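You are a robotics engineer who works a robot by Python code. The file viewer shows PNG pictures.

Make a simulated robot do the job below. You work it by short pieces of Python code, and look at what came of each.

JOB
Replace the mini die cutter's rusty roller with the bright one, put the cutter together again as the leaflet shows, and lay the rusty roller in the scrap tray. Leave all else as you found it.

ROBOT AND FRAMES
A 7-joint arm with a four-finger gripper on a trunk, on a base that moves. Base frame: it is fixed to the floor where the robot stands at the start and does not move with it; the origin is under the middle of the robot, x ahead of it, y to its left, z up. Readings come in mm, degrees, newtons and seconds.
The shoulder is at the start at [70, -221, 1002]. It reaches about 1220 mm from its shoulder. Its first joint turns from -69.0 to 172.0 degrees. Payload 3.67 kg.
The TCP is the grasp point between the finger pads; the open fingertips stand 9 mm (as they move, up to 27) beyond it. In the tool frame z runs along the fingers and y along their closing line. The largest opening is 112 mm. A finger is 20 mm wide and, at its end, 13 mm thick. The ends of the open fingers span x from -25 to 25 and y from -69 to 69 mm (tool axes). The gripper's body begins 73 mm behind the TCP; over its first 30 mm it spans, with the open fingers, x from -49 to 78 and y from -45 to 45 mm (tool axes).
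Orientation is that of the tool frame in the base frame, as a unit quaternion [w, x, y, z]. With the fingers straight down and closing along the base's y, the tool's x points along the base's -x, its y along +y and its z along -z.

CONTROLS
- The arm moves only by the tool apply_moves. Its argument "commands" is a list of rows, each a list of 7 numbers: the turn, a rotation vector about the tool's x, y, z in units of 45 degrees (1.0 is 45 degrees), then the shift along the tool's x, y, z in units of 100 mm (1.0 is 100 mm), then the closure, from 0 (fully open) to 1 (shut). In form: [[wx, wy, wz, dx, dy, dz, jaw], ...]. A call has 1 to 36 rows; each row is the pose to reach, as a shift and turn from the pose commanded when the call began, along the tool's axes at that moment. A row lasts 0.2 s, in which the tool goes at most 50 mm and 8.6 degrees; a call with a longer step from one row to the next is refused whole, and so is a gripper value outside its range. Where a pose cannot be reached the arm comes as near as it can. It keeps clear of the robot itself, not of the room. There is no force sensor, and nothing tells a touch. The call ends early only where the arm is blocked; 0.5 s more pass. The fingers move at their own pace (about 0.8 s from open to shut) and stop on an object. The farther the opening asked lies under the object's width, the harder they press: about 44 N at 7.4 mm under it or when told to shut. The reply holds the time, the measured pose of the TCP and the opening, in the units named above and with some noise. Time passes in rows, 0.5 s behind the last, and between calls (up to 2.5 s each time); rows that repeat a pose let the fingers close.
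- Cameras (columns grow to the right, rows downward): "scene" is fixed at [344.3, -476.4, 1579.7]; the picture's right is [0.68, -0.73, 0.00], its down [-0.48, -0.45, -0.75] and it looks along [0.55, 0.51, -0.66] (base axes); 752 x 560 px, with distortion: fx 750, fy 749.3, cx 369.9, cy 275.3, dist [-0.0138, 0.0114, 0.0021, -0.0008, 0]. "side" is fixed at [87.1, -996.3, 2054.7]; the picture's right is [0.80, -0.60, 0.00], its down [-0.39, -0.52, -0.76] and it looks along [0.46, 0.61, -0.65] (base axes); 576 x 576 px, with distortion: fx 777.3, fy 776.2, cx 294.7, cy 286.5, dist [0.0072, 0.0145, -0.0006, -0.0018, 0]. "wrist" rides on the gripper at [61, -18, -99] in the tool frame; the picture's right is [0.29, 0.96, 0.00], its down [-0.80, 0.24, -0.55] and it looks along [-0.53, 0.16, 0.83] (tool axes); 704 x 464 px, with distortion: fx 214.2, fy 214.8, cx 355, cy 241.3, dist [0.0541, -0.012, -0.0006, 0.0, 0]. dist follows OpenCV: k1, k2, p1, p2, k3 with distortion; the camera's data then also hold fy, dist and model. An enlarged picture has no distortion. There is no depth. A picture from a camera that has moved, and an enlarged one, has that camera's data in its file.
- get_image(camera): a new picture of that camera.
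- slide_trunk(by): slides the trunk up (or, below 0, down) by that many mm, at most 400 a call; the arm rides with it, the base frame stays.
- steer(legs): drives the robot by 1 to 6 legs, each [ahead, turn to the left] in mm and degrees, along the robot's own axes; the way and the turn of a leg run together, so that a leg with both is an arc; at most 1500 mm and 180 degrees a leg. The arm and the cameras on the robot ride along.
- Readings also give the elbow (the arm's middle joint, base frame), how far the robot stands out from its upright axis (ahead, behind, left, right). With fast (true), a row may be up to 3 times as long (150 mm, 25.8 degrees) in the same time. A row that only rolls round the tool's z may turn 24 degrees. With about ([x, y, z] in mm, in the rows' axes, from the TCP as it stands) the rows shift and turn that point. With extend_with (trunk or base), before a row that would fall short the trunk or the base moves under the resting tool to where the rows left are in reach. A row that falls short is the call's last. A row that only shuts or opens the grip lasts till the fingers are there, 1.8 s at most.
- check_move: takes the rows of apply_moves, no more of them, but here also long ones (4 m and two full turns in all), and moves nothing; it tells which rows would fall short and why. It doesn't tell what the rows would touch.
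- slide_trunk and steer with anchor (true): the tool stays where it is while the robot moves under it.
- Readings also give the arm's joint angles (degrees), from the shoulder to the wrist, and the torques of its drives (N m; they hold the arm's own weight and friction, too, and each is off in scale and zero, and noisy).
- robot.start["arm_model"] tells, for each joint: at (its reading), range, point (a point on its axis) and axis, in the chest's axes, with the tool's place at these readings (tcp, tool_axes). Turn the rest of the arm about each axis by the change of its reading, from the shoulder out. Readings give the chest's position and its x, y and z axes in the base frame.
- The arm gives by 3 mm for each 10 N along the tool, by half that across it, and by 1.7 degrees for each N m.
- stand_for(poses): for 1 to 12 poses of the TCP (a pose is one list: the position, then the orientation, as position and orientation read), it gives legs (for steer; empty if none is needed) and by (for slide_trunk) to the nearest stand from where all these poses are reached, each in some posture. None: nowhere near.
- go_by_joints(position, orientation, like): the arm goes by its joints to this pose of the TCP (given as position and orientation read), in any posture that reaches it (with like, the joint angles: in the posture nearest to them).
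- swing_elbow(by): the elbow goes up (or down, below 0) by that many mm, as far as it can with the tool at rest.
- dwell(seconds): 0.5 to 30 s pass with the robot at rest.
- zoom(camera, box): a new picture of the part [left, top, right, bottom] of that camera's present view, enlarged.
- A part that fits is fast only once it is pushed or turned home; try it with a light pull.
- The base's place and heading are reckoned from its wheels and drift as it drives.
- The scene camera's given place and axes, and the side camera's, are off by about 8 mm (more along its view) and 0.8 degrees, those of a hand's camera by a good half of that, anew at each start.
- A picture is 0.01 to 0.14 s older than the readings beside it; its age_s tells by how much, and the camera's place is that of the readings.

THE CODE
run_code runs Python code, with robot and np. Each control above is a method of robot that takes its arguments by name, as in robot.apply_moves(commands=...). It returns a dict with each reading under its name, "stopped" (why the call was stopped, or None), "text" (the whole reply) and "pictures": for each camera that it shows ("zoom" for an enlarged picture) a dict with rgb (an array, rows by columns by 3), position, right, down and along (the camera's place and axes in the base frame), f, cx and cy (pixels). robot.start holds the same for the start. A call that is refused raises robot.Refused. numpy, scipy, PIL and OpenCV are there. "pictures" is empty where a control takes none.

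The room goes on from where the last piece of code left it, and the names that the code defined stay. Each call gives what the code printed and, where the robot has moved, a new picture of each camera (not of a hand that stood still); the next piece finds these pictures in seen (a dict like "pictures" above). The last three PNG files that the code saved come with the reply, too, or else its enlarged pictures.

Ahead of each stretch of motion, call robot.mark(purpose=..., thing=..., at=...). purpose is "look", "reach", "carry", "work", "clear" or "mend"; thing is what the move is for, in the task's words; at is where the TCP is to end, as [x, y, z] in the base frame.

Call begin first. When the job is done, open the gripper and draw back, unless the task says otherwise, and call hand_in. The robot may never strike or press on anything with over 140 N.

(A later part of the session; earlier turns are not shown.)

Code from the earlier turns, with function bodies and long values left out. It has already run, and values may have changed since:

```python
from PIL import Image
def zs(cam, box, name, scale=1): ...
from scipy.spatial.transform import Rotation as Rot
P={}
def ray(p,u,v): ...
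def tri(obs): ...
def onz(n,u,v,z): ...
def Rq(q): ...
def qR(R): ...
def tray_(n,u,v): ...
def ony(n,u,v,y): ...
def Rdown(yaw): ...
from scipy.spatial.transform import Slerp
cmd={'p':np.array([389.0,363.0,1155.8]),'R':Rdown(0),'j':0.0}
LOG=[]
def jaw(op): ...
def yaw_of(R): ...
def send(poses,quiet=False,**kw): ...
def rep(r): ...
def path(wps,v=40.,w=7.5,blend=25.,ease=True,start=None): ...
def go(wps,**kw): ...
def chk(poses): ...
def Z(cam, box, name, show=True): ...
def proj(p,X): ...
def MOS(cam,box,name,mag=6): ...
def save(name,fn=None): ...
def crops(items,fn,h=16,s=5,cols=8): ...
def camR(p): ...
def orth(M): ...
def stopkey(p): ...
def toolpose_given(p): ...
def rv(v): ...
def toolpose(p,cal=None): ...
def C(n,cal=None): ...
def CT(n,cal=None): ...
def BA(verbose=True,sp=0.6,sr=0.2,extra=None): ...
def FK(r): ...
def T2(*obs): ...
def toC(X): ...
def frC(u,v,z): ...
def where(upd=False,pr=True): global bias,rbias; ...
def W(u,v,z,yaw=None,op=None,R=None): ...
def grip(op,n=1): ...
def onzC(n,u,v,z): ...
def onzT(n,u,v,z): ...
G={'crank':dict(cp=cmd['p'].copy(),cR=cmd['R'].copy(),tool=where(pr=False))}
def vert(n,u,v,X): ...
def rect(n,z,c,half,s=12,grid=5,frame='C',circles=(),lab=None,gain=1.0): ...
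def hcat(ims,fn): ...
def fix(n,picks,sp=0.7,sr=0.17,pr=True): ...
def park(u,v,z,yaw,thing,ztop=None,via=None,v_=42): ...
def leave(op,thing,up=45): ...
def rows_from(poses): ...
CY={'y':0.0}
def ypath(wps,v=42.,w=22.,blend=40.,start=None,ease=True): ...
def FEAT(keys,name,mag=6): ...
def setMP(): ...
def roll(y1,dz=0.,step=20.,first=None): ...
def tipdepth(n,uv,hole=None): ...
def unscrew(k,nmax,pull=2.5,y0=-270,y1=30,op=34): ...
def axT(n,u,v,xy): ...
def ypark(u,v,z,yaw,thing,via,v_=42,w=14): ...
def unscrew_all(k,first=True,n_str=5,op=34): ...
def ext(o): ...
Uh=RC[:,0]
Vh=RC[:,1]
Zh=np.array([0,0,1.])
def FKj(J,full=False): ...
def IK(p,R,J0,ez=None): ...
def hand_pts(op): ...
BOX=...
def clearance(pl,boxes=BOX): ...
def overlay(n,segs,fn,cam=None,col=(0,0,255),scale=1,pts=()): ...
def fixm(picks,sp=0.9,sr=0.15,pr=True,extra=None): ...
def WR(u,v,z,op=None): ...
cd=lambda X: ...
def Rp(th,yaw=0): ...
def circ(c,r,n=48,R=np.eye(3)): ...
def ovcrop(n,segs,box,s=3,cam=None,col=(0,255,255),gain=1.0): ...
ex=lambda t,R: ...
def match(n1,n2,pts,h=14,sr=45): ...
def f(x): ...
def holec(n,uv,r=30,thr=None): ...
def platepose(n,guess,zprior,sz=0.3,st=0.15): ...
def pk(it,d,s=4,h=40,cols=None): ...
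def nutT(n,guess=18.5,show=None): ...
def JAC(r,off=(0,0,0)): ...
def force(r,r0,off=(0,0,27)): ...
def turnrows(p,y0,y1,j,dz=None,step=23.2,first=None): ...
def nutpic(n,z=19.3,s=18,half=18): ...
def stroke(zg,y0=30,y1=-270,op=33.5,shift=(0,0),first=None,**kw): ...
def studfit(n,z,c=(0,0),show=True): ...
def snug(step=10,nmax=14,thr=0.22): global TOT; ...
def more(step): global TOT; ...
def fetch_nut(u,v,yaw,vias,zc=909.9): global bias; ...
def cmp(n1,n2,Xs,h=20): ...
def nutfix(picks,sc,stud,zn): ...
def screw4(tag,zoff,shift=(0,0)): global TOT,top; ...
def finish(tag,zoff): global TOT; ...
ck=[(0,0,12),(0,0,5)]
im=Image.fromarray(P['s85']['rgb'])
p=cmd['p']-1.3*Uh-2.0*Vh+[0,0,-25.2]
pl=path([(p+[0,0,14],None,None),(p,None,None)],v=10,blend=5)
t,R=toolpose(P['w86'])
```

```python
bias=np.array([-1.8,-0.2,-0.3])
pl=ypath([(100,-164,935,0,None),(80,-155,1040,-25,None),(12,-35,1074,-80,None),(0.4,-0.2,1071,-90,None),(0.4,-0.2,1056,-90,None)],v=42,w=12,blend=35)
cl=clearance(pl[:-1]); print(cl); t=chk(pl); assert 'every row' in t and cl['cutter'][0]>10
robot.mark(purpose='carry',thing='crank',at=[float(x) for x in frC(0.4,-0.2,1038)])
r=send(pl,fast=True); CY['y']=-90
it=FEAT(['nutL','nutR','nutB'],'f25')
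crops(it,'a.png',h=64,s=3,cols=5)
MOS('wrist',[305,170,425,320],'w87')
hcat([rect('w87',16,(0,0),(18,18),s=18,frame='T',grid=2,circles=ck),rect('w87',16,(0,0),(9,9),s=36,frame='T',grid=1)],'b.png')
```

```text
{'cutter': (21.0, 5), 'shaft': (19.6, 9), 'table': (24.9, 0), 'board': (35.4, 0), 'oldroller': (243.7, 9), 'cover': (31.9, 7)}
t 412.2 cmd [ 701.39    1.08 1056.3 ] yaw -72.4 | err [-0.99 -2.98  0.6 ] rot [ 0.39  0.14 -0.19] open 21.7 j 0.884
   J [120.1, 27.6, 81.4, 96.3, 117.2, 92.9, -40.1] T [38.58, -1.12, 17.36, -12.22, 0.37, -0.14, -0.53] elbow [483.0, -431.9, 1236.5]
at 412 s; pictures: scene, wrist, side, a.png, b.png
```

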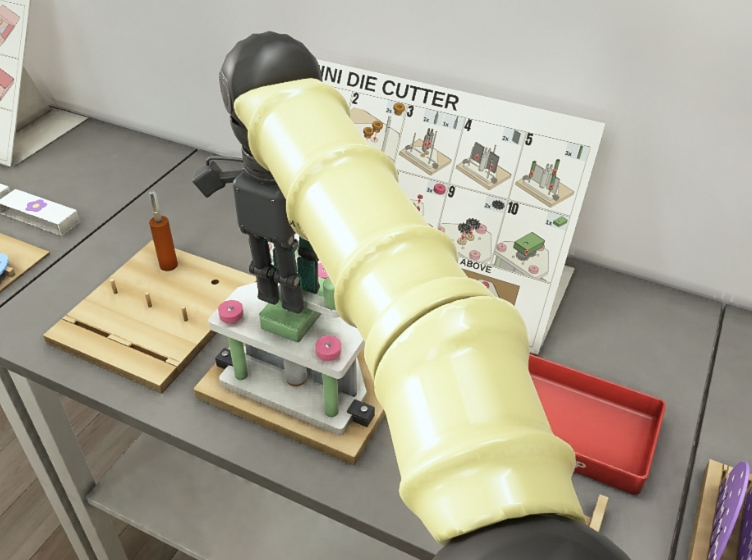

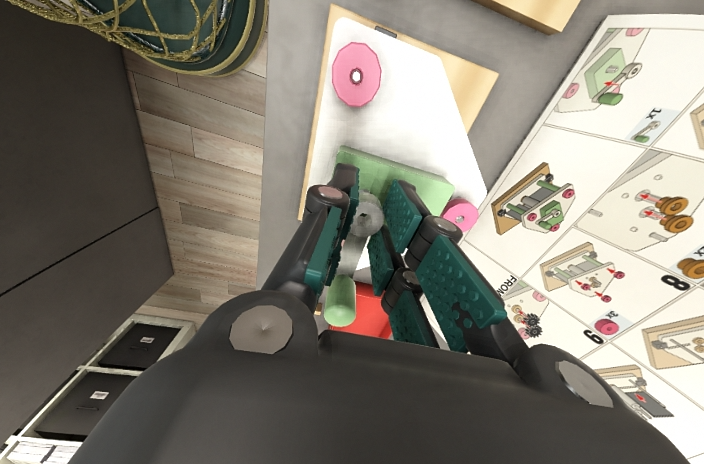

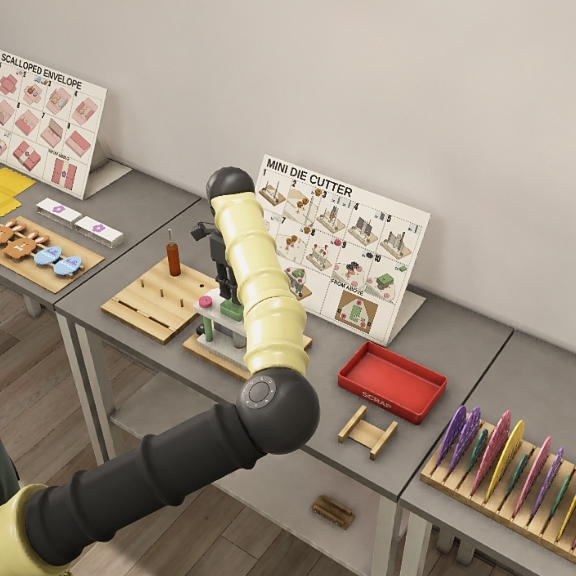

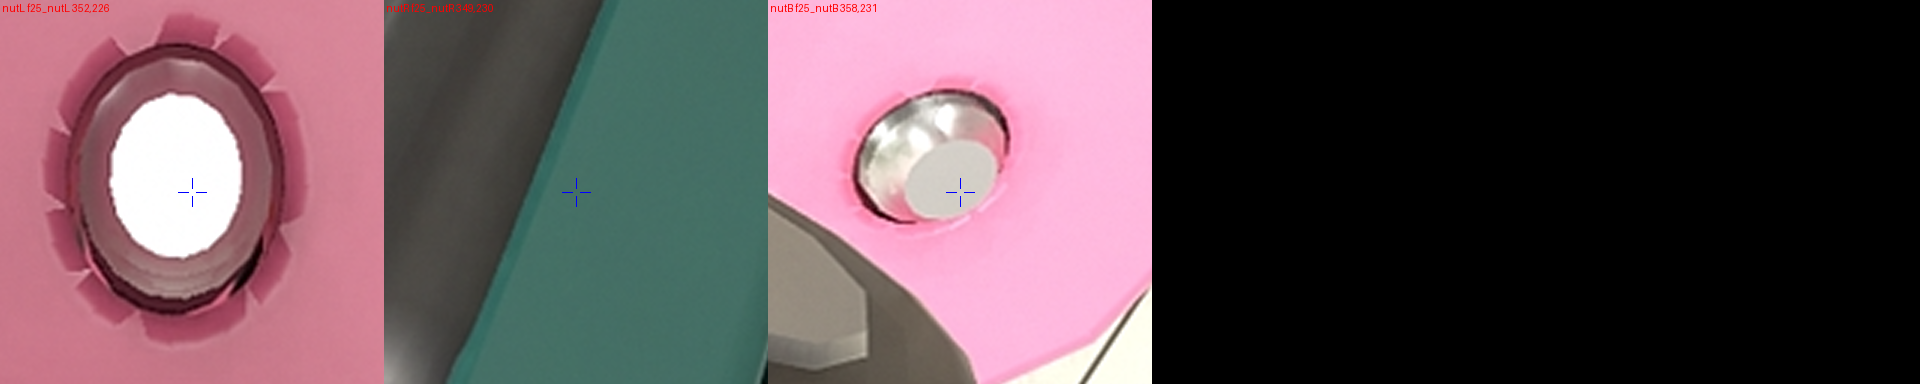

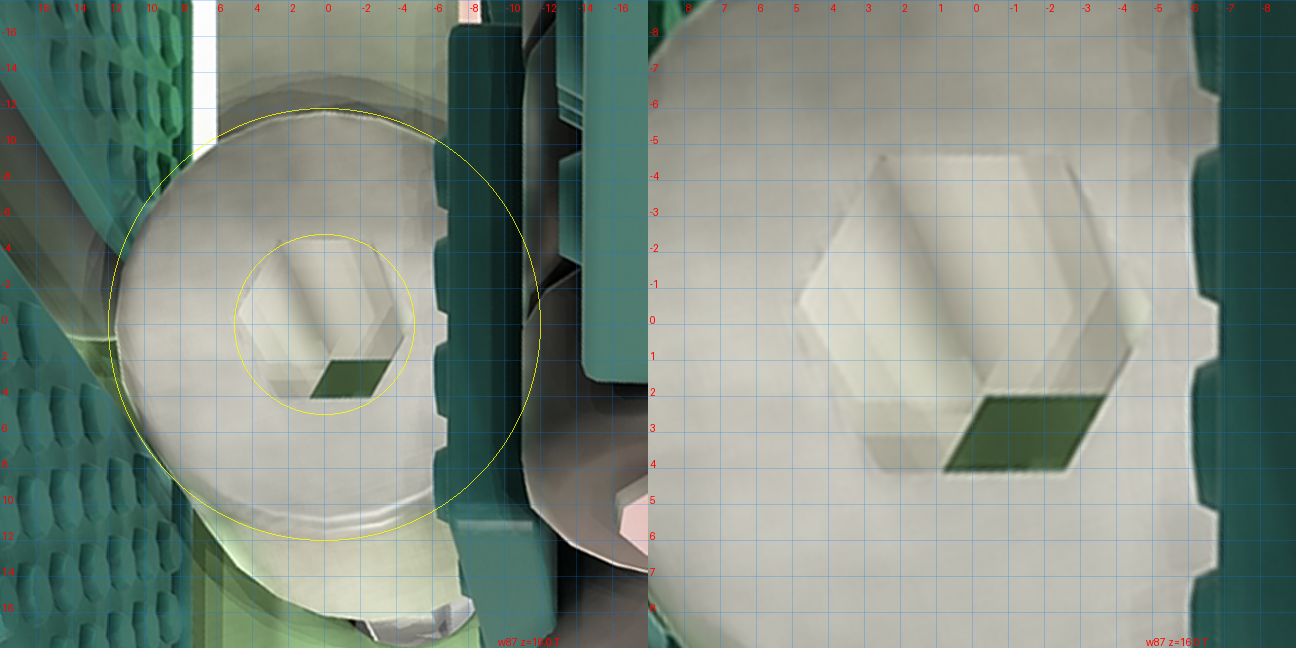

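```python
t,R=fixm(pk(it,{'nutL':(176,175),'nutB':(951,180)},s=3,h=64))
print('hub bottom',toC(t+R@np.array([-0.25,0.05,29])))
hcat([rect('s84',1023.3,(0,0),7,s=40,grid=1,circles=[(0.35,-0.45,3.3)]),rect('w87',1007.5,(10,10),(50,25),s=6,grid=5,circles=[(0.2,-0.4,5.75)])],'a.png')
```

```text
fix corr [ 0.61 -0.12  0.1  -0.   -0.02 -0.02] res [0. 0. 0. 0.] 
   tool C [  -0.59   -1.9  1056.29] rot dev C [ 0.35  0.08 -0.13] dev [-2.23 -2.13 -0.01]
hub bottom [  -0.58   -1.98 1027.29]
at 412 s; pictures: a.png
```

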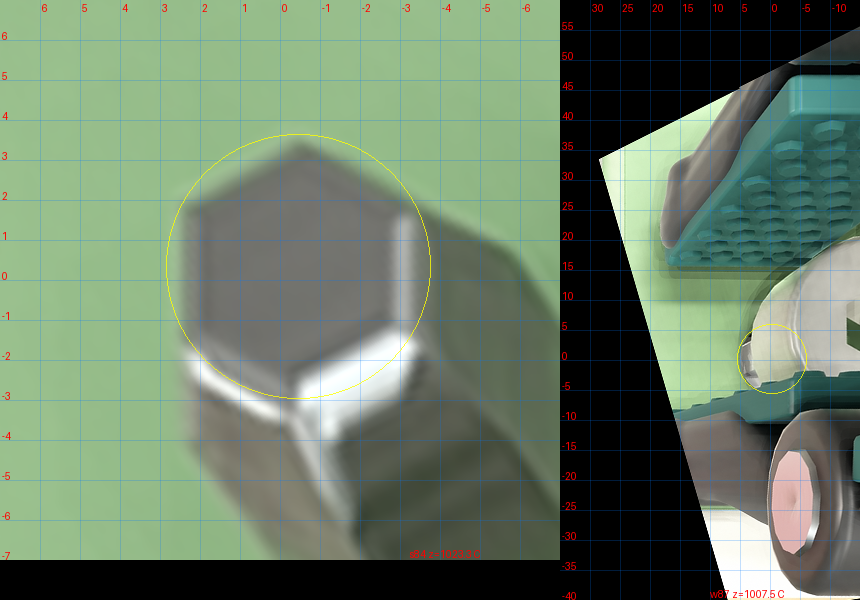

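```python
r0=LOG[-1]['r']
p0=cmd['p']+0.9*Uh+1.5*Vh+[0,0,-2]
r=send(path([(p0,None,None)],v=2.8,ease=False)+path([(p0+[0,0,-7],None,None)],v=3.5,start=(p0,cmd['R'],cmd['j']),ease=False))
F=force(r,r0); print(F)
if F[0][2]<4:
    robot.mark(purpose='work',thing='crank',at=[float(x) for x in frC(0.4,-0.2,1038)])
    d=np.clip(F[0][:2]*0.15,-0.5,0.5)
    r=send(path([(cmd['p']+d[0]*Uh+d[1]*Vh+[0,0,-12.5],None,None)],v=3.3,ease=False)); print(force(r,r0))
it=FEAT(['nutL','nutB'],'f26')
crops(it,'a.png',h=64,s=3,cols=5)
MOS('wrist',[305,170,425,320],'w88')
hcat([rect('w88',16,(0,0),(9,9),s=36,frame='T',grid=1),rect('w8',14.4,(0,0),(9,9),s=36,frame='T',grid=1)],'b.png')
MOS('scene',[235,265,345,355],'s88'); save('s88')
```

```text
t 413.1 cmd [ 701.8     2.78 1047.3 ] yaw -72.4 | err [-0.3  -2.98 -0.4 ] rot [ 0.04  0.25 -0.19] open 21.7 j 0.884
   J [119.6, 27.4, 81.1, 96.5, 116.7, 92.3, -39.9] T [38.8, -1.21, 17.72, -12.07, 0.38, -0.64, -0.49] elbow [488.1, -431.3, 1232.5]
(array([-1.2, -1.4, -0.1]), array([-0.3, -1.7,  0.2, -0.9, -0.3,  0.6, -0.8]))
t 414.2 cmd [ 701.69    2.53 1034.8 ] yaw -72.4 | err [-1.29 -2.83  3.2 ] rot [ 0.18 -0.14 -0.19] open 21.7 j 0.884
   J [119.2, 27.6, 80.7, 97.2, 116.1, 91.4, -39.5] T [32.6, -4.71, 14.16, -9.79, 0.67, -1.3, -0.59] elbow [489.0, -430.0, 1230.4]
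(array([-2. , -4.4,  9.6]), array([-0.1, -0.1, -0.1, -0.5,  0.2,  0. ,  1.2]))
at 414 s; pictures: scene, wrist, side, a.png, b.png, s88.png
```

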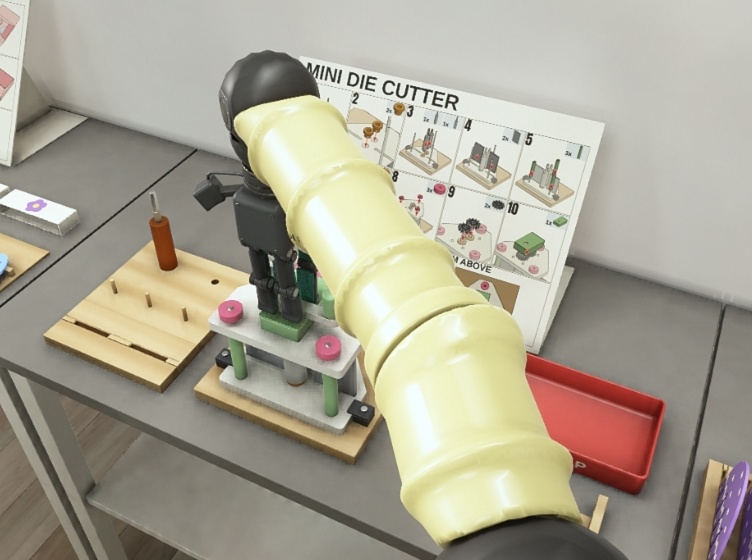

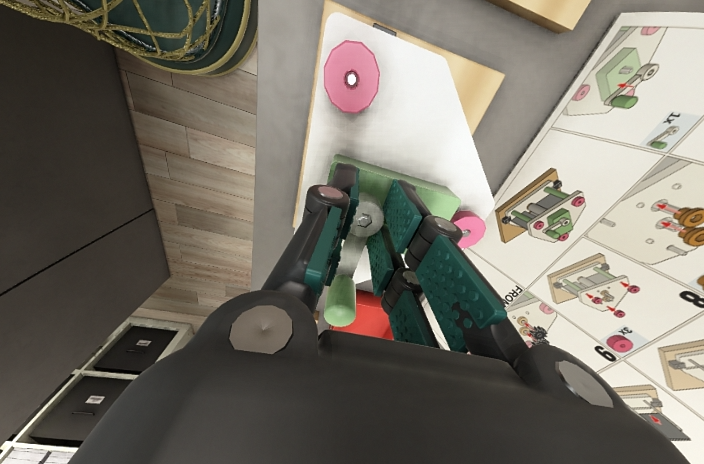

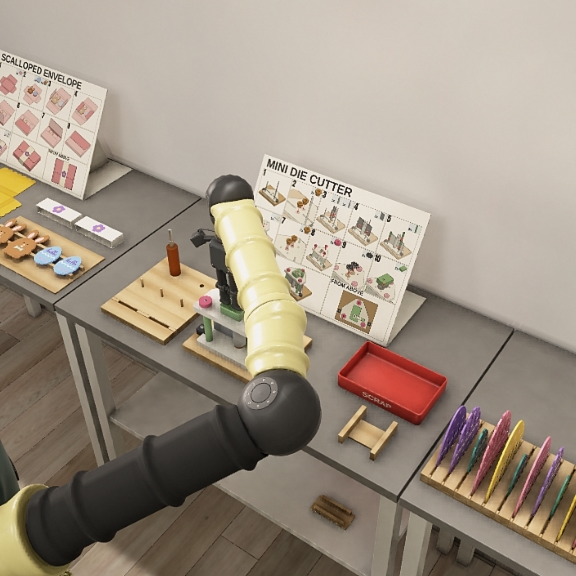

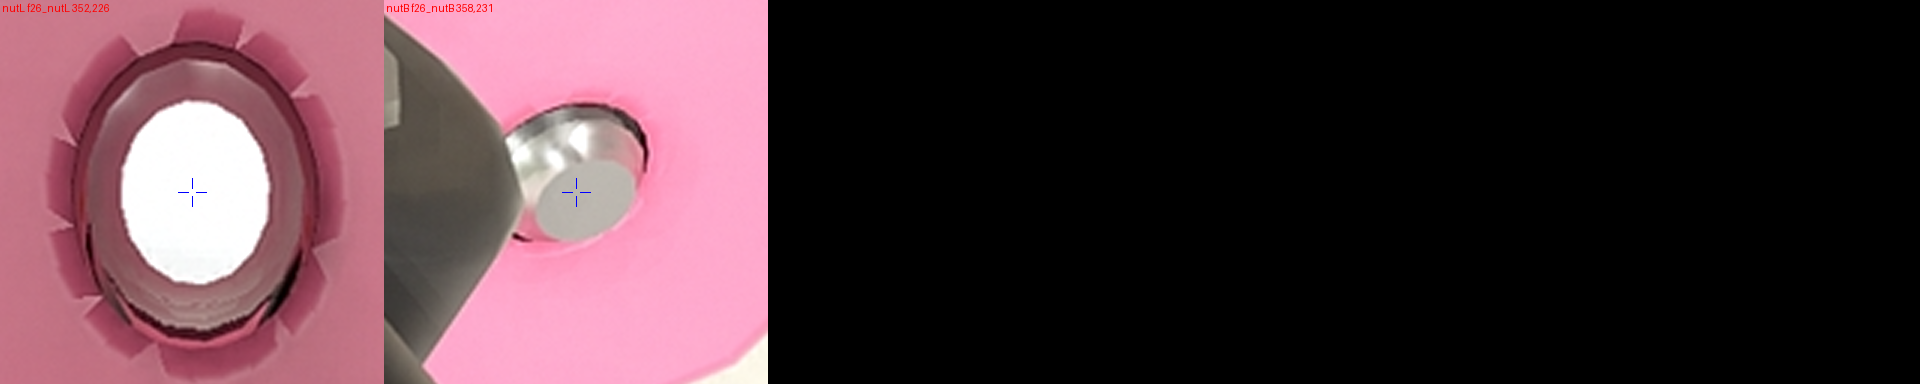

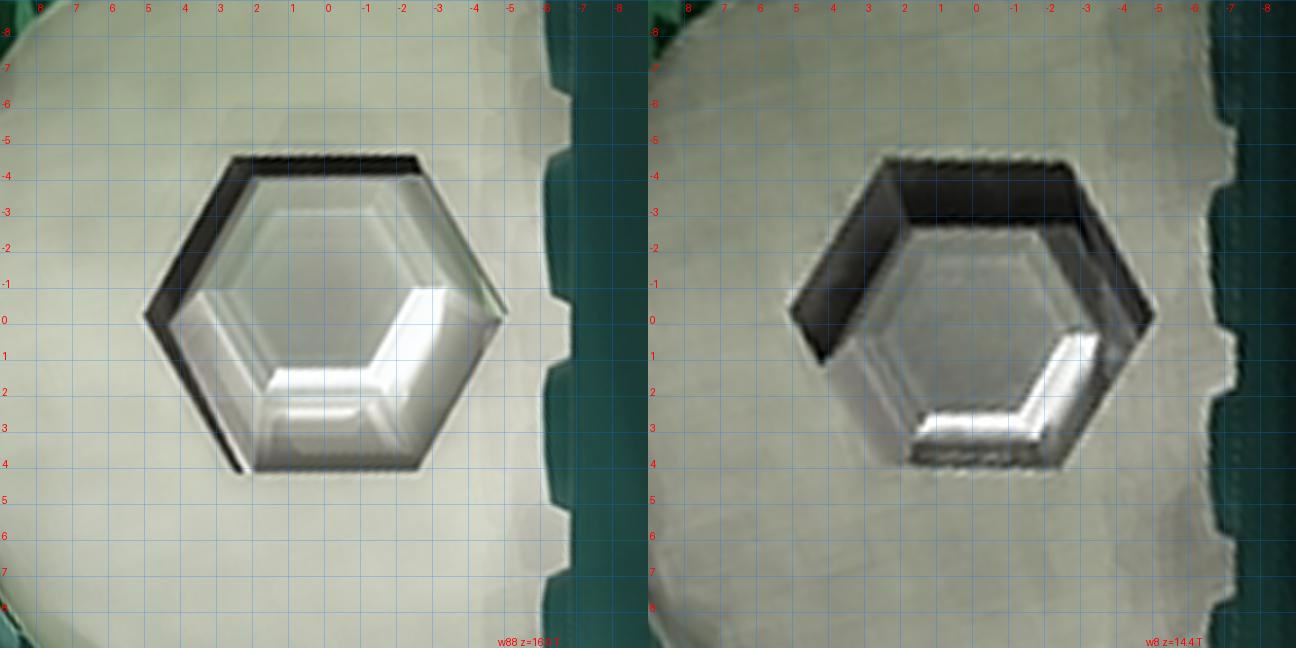

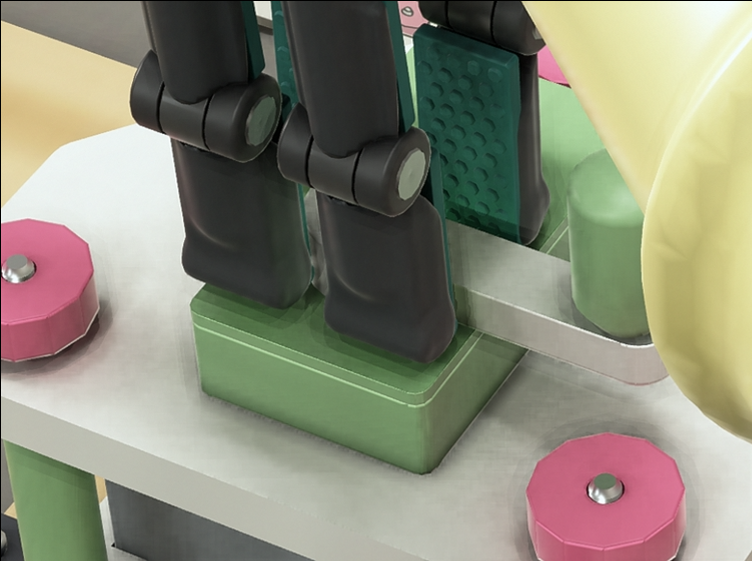

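```python
t,R=fixm(pk(it,{'nutL':(195,192),'nutB':(586,200)},s=3,h=64))
print('hub top',toC(t+R@np.array([-0.25,0.05,16])))
PIT=12.; s_,c_=np.sin(np.radians(PIT)),np.cos(np.radians(PIT))
zt=c_*Uh-s_*Zh; xt=s_*Uh+c_*Zh; RG=np.array([xt,np.cross(zt,xt),zt]).T
AX=frC(112.4,279.8,935); DG=20.5
TG=AX-DG*zt
BOX['crank']=((-12,-68,1008),(12,12,1062)); BOX['pegs']=((29,186,860),(37,314,899)); BOX['rack']=((-72,150,860),(148,340,875.5)); BOX['leaflet']=((185,-260,860),(300,175,1200))
bias=np.array([-1.5,0.,-0.8])
pa=[(cmd['p']+[0,0,2.5],cmd['R'],jaw(27)),(cmd['p']+[0,0,3.2],cmd['R'],jaw(33))]; pa+=path([(cmd['p']+[0,0,24],None,None)],v=22,start=pa[-1],ease=False)
sl=Slerp([0,1],Rot.from_matrix([cmd['R'],RG]))
pb=path([W(0,40,1075,op=38,R=sl(0.08).as_matrix()),W(15,215,1040,op=46,R=sl(0.75).as_matrix()),(TG-75*zt+[0,0,8]-bias,RG,jaw(46)),(TG-45*zt-bias,RG,jaw(46))],v=42,w=12,blend=35,start=pa[-1])
print(len(pb),clearance(pb)); print(chk(pa+pb))
pc=path([(TG-bias,RG,None)],v=15,start=pb[-1]); print(clearance(pc)); print(chk(pa+pb+pc))
MOS('scene',[125,180,200,285],'s89'); save('s89')
```

```text
fix corr [-0.07 -0.05 -0.65 -0.01  0.02 -0.02] res [ 0.1  0.  -0.1 -0.1] 
   tool C [   1.03    0.87 1038.37] rot dev C [ 0.35 -0.25 -0.16] dev [-1.82 -0.44  3.57]
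hub top [   1.14    0.71 1022.36]
12 {'cutter': (24.3, 2), 'shaft': (17.9, 0), 'table': (55.9, 11), 'board': (117.2, 9), 'oldroller': (22.8, 11), 'cover': (29.9, 0), 'crank': (5.2, 0), 'pegs': (25.9, 11), 'rack': (40.4, 11), 'leaflet': (123.8, 6)}
every row is in reach
{'cutter': (149.8, 3), 'shaft': (229.2, 3), 'table': (46.5, 3), 'board': (125.2, 3), 'oldroller': (10.8, 3), 'cover': (209.9, 1), 'crank': (222.8, 3), 'pegs': (19.7, 3), 'rack': (31.0, 3), 'leaflet': (92.0, 3)}
every row is in reach
at 414 s; pictures: scene, wrist, side, s89.png
```

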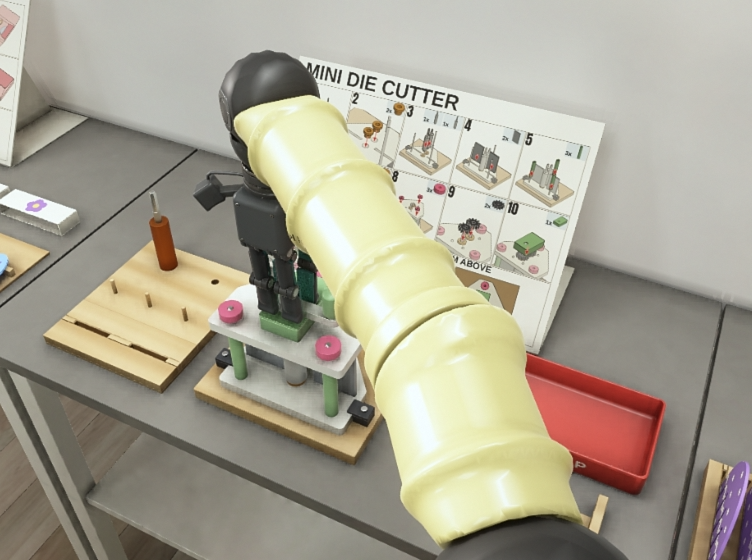

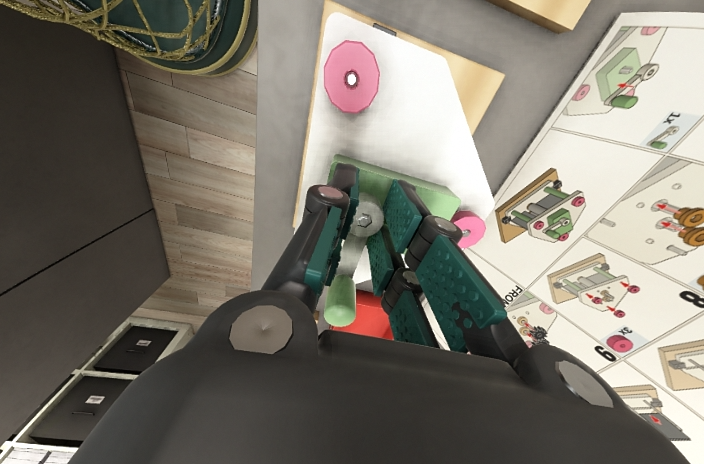

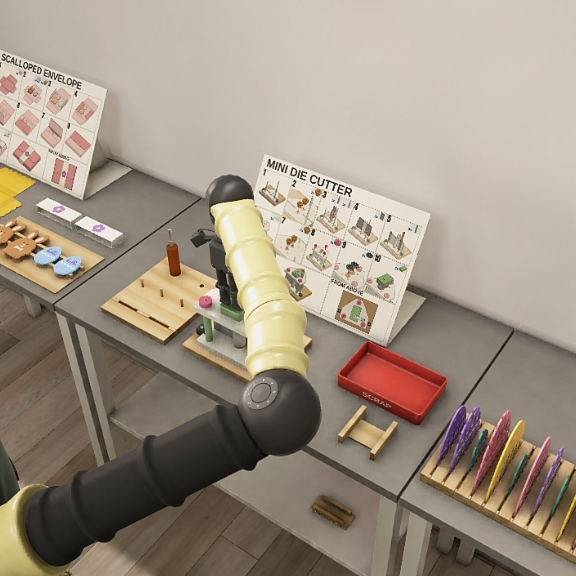

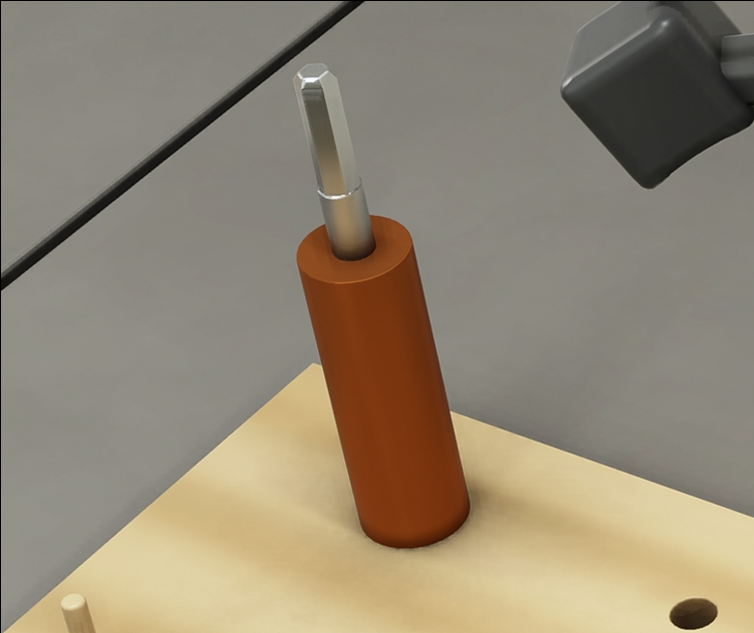

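```python
a=rect('s89',955,(112,280),18,s=16,grid=2,circles=[(112.4,279.8,13)])
b=rect('s89',1005,(112,280),9,s=32,grid=2,circles=[(112.4,279.8,3.3)])
hcat([a,b],'a.png')
MOS('side',[330,330,455,430],'d89')
rect('d89',891,(105,-310),(75,110),s=5,grid=10).save('b.png')
rect('d89',863,(105,-310),(75,110),s=5,grid=10).save('c.png')
# lay-down pose: roller axis along +v, hand leaning 12 deg toward the tip
xl=c_*Vh-s_*Zh; zl=-s_*Vh-c_*Zh; RL=np.array([xl,np.cross(zl,xl),zl]).T
print(RL@(RG.T@Zh), Vh)
def WA(u,v,z,R,op=None): return (frC(u,v,z)-R[:,2]*DG-bias,R,None if op is None else jaw(op))
s2=Slerp([0,1],Rot.from_matrix([RG,RL]))
st=(TG-bias,RG,jaw(16))
pd=path([WA(112.4,279.8,962,RG)],v=12,start=st,ease=False)
pe=path([WA(100,265,1040,s2(0.08).as_matrix()),WA(50,150,1150,s2(0.45).as_matrix()),WA(50,-110,1140,s2(0.9).as_matrix()),WA(100,-290,1040,RL),WA(105,-310,970,RL),WA(105,-310,895,RL)],v=42,w=8,blend=45,start=pd[-1])
print(len(pe),clearance(pe))
def rollclear(pl,boxes):
    ax=RG.T@Zh; out={}
    for i,(p,R,j) in enumerate(pl):
        X=np.array([toC(p+bias+R@(np.array([0,0,DG])+ax*s)) for s in np.linspace(-73,70,30)]); rad=np.where((np.linspace(-73,70,30)>-60)&(np.linspace(-73,70,30)<20),13,5)
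        for k,(a,b) in boxes.items():
            if k=='oldroller': continue
            d=(np.linalg.norm(np.maximum(0,np.maximum(np.array(a)-X,X-np.array(b))),axis=1)-rad).min()
            if k not in out or d<out[k][0]: out[k]=(round(float(d),1),i)
    return out
print(rollclear(pe,BOX))
allp=pa+pb+pc+pd+pe
print(len(allp)); print(chk(allp[::2]+[allp[-1]]))
```

```text
[-0.3   0.95 -0.  ] [-0.3   0.95  0.  ]
24 {'cutter': (102.5, 23), 'shaft': (104.5, 11), 'table': (23.4, 23), 'board': (117.8, 23), 'oldroller': (0.0, 0), 'cover': (116.9, 10), 'crank': (65.7, 11), 'pegs': (62.5, 0), 'rack': (81.3, 0), 'leaflet': (26.0, 23)}
{'cutter': (78.2, 6), 'shaft': (79.6, 9), 'table': (22.0, 23), 'board': (125.0, 23), 'cover': (91.9, 9), 'crank': (41.0, 9), 'pegs': (62.3, 0), 'rack': (30.2, 0), 'leaflet': (73.1, 20)}
46
every row is in reach
at 414 s; pictures: scene, wrist, side, a.png, b.png, c.png
```

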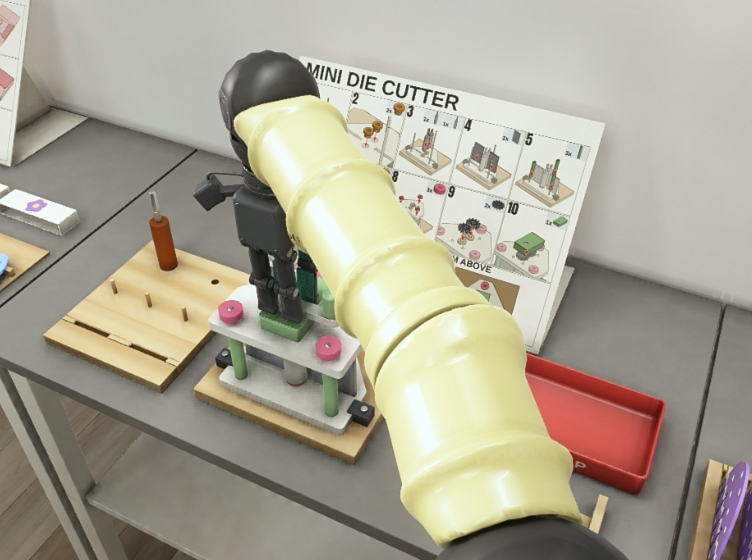

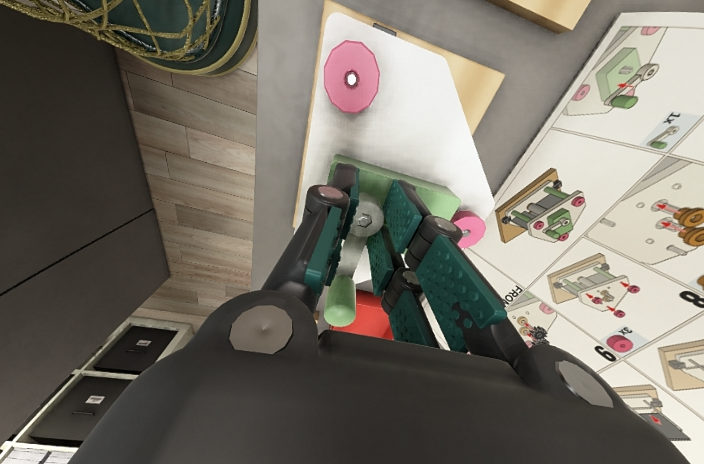

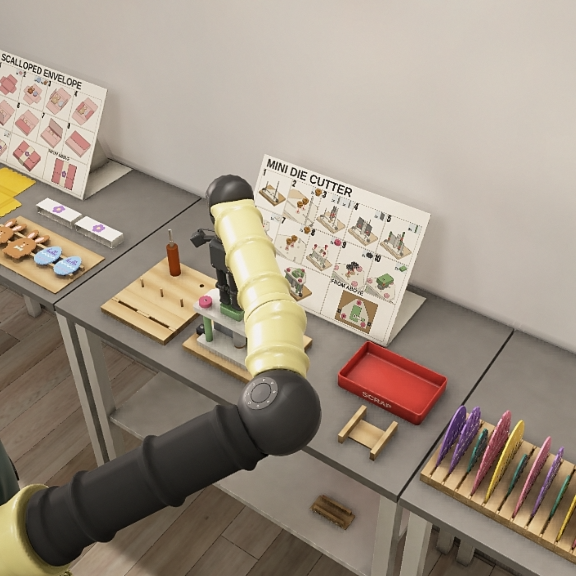

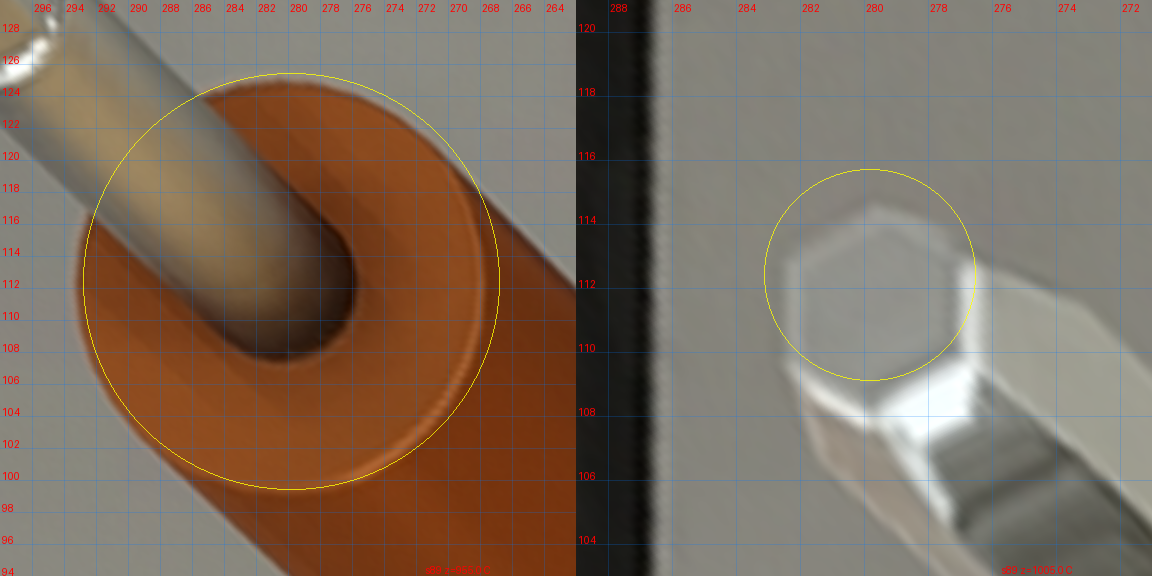

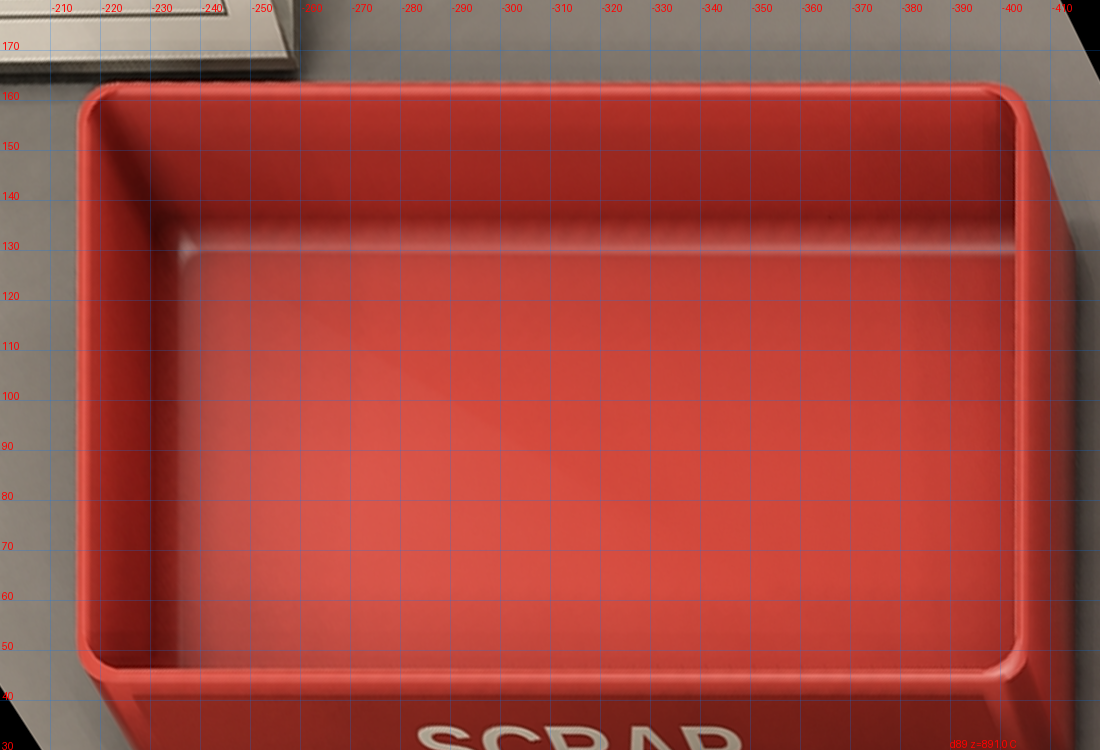

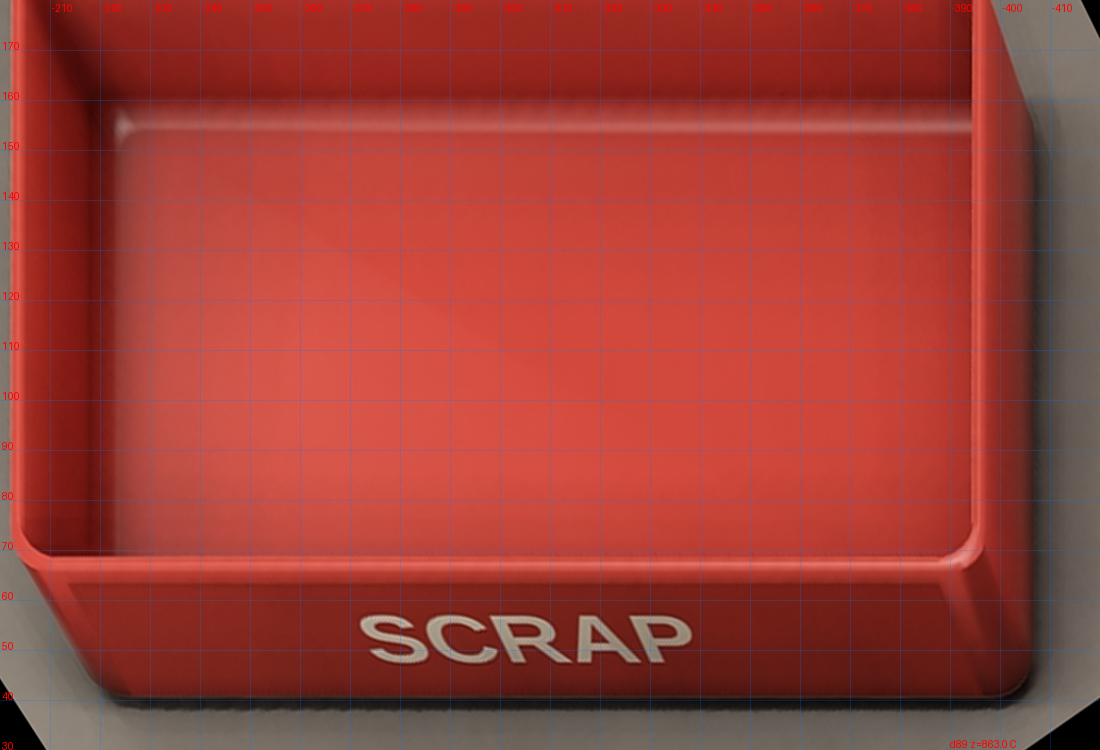

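```python
robot.mark(purpose='clear',thing='crank',at=[float(x) for x in pa[-1][0]])
r=send(pa,quiet=True)
robot.mark(purpose='reach',thing='rusty roller',at=[float(x) for x in TG])
r=send(pb,fast=True)
MOS('wrist',[290,130,430,300],'w90'); t,R=toolpose(P['w90']); print(toC(t),toC(TG-45*zt))
th=np.linspace(0,2*np.pi,40)
segs=[[frC(112.2+13*np.cos(a),280+13*np.sin(a),z) for a in th] for z in (875.4,955)]+[[frC(112.2,280,875),frC(112.2,280,1005)]]
h,w_=P['w90']['rgb'].shape[:2]
ovcrop('w90',segs,[0,0,w_,h],s=1).save('a.png')
MOS('scene',[205,255,370,385],'s90'); save('s90')
MOS('side',[185,262,285,345],'d90'); save('d90')
```

```text
t 418.1 cmd [662.12 282.27 949.42] yaw -162.4 | err [1.08 1.13 1.78] rot [ 0.13 -0.08 -0.2 ] open 45.3 j 0.589
   J [108.2, 4.0, 75.0, 117.0, 22.3, 87.2, 109.9] T [35.21, 6.72, 17.08, -8.17, -1.35, 0.37, -0.56] elbow [568.9, -221.6, 1155.1]
[ 50.76 280.92 950.84] [ 48.33 279.8  948.62]
at 418 s; pictures: scene, wrist, side, a.png, s90.png, d90.png
```

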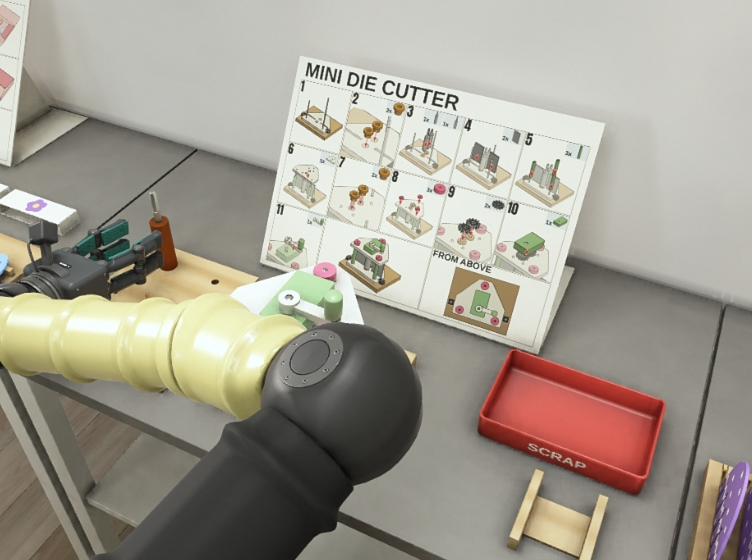

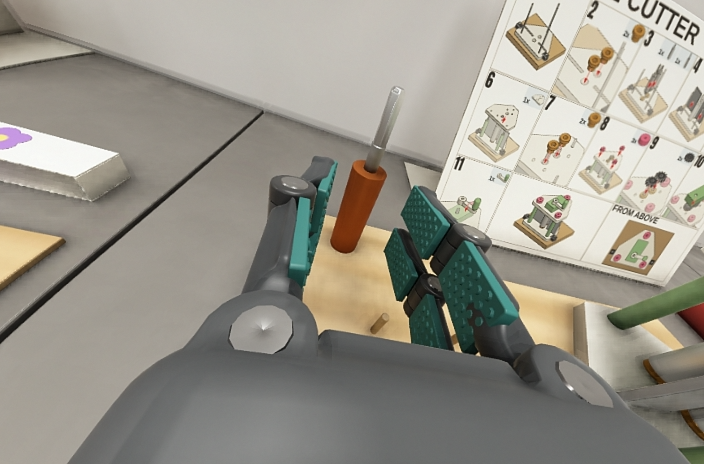

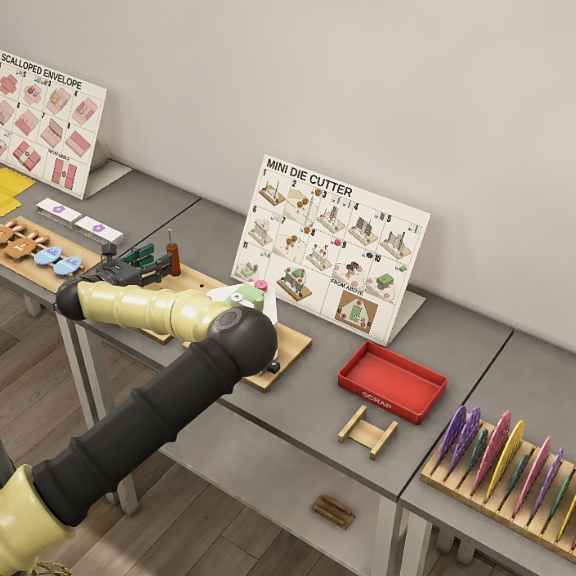

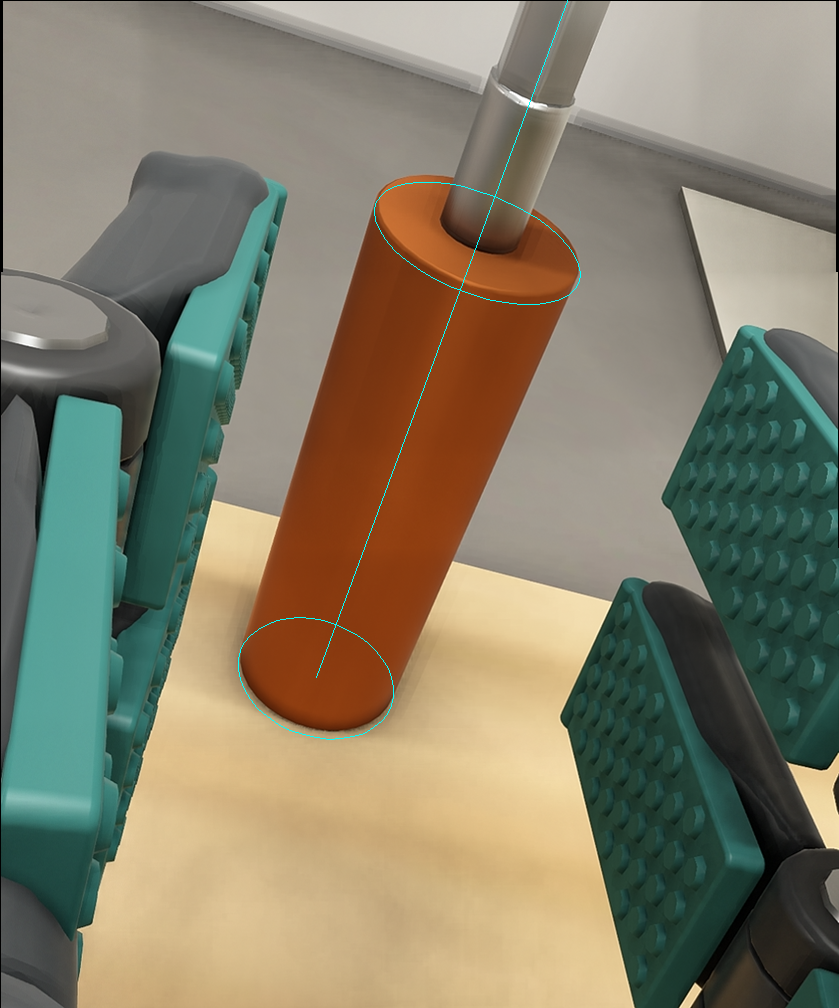

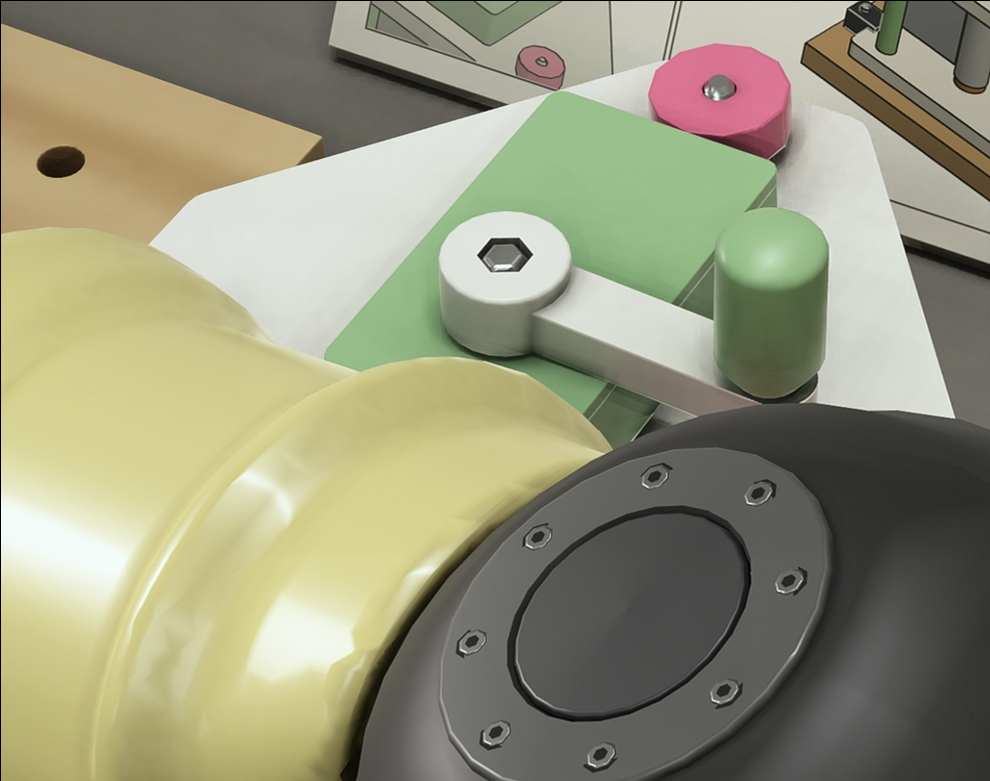

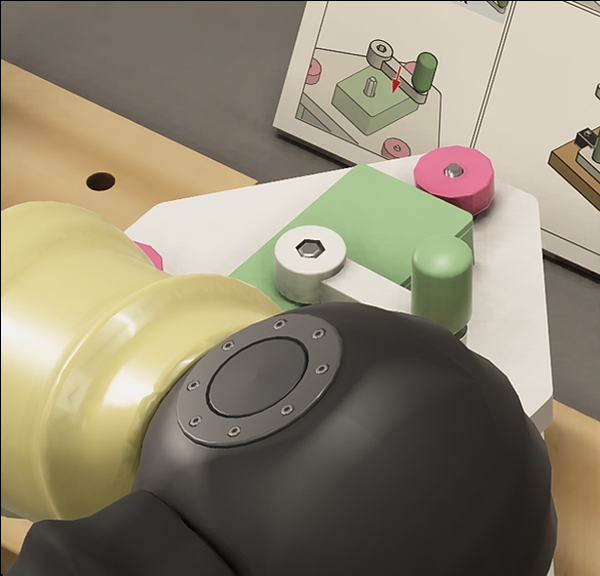

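```python
bias=np.array([-1.5,0.,-0.8])+2.0*Uh+0.9*Vh+1.2*Zh
r0=LOG[-1]['r']
pl=path([(TG-bias,RG,jaw(42))],v=16)
r=send(pl+[(TG-bias,RG,jaw(16))]); print(force(r,r0))
MOS('wrist',[290,70,450,300],'w91'); t,R=toolpose(P['w91']); print(toC(t),toC(TG))
h,w_=P['w91']['rgb'].shape[:2]
ovcrop('w91',segs,[0,0,w_,h],s=1).save('a.png')
MOS('scene',[100,180,200,295],'s91'); save('s91')
```

```text
t 419.9 cmd [702.44 294.11 938.86] yaw -162.4 | err [-0.14  0.09  0.94] rot [ 0.11  0.01 -0.19] open 26.0 j 0.857
   J [106.8, 3.6, 73.9, 112.0, 20.8, 83.0, 108.9] T [37.21, 7.55, 17.57, -8.23, -1.2, 0.67, -0.47] elbow [570.5, -221.6, 1139.3]
(array([ 1.3,  1.3, -1. ]), array([-3.2, -0.4, -0.8,  0.6, -2.3,  0.7, -1.8]))
[ 92.54 280.91 939.56] [ 92.35 279.8  939.26]
at 420 s; pictures: scene, wrist, side, a.png, s91.png
```

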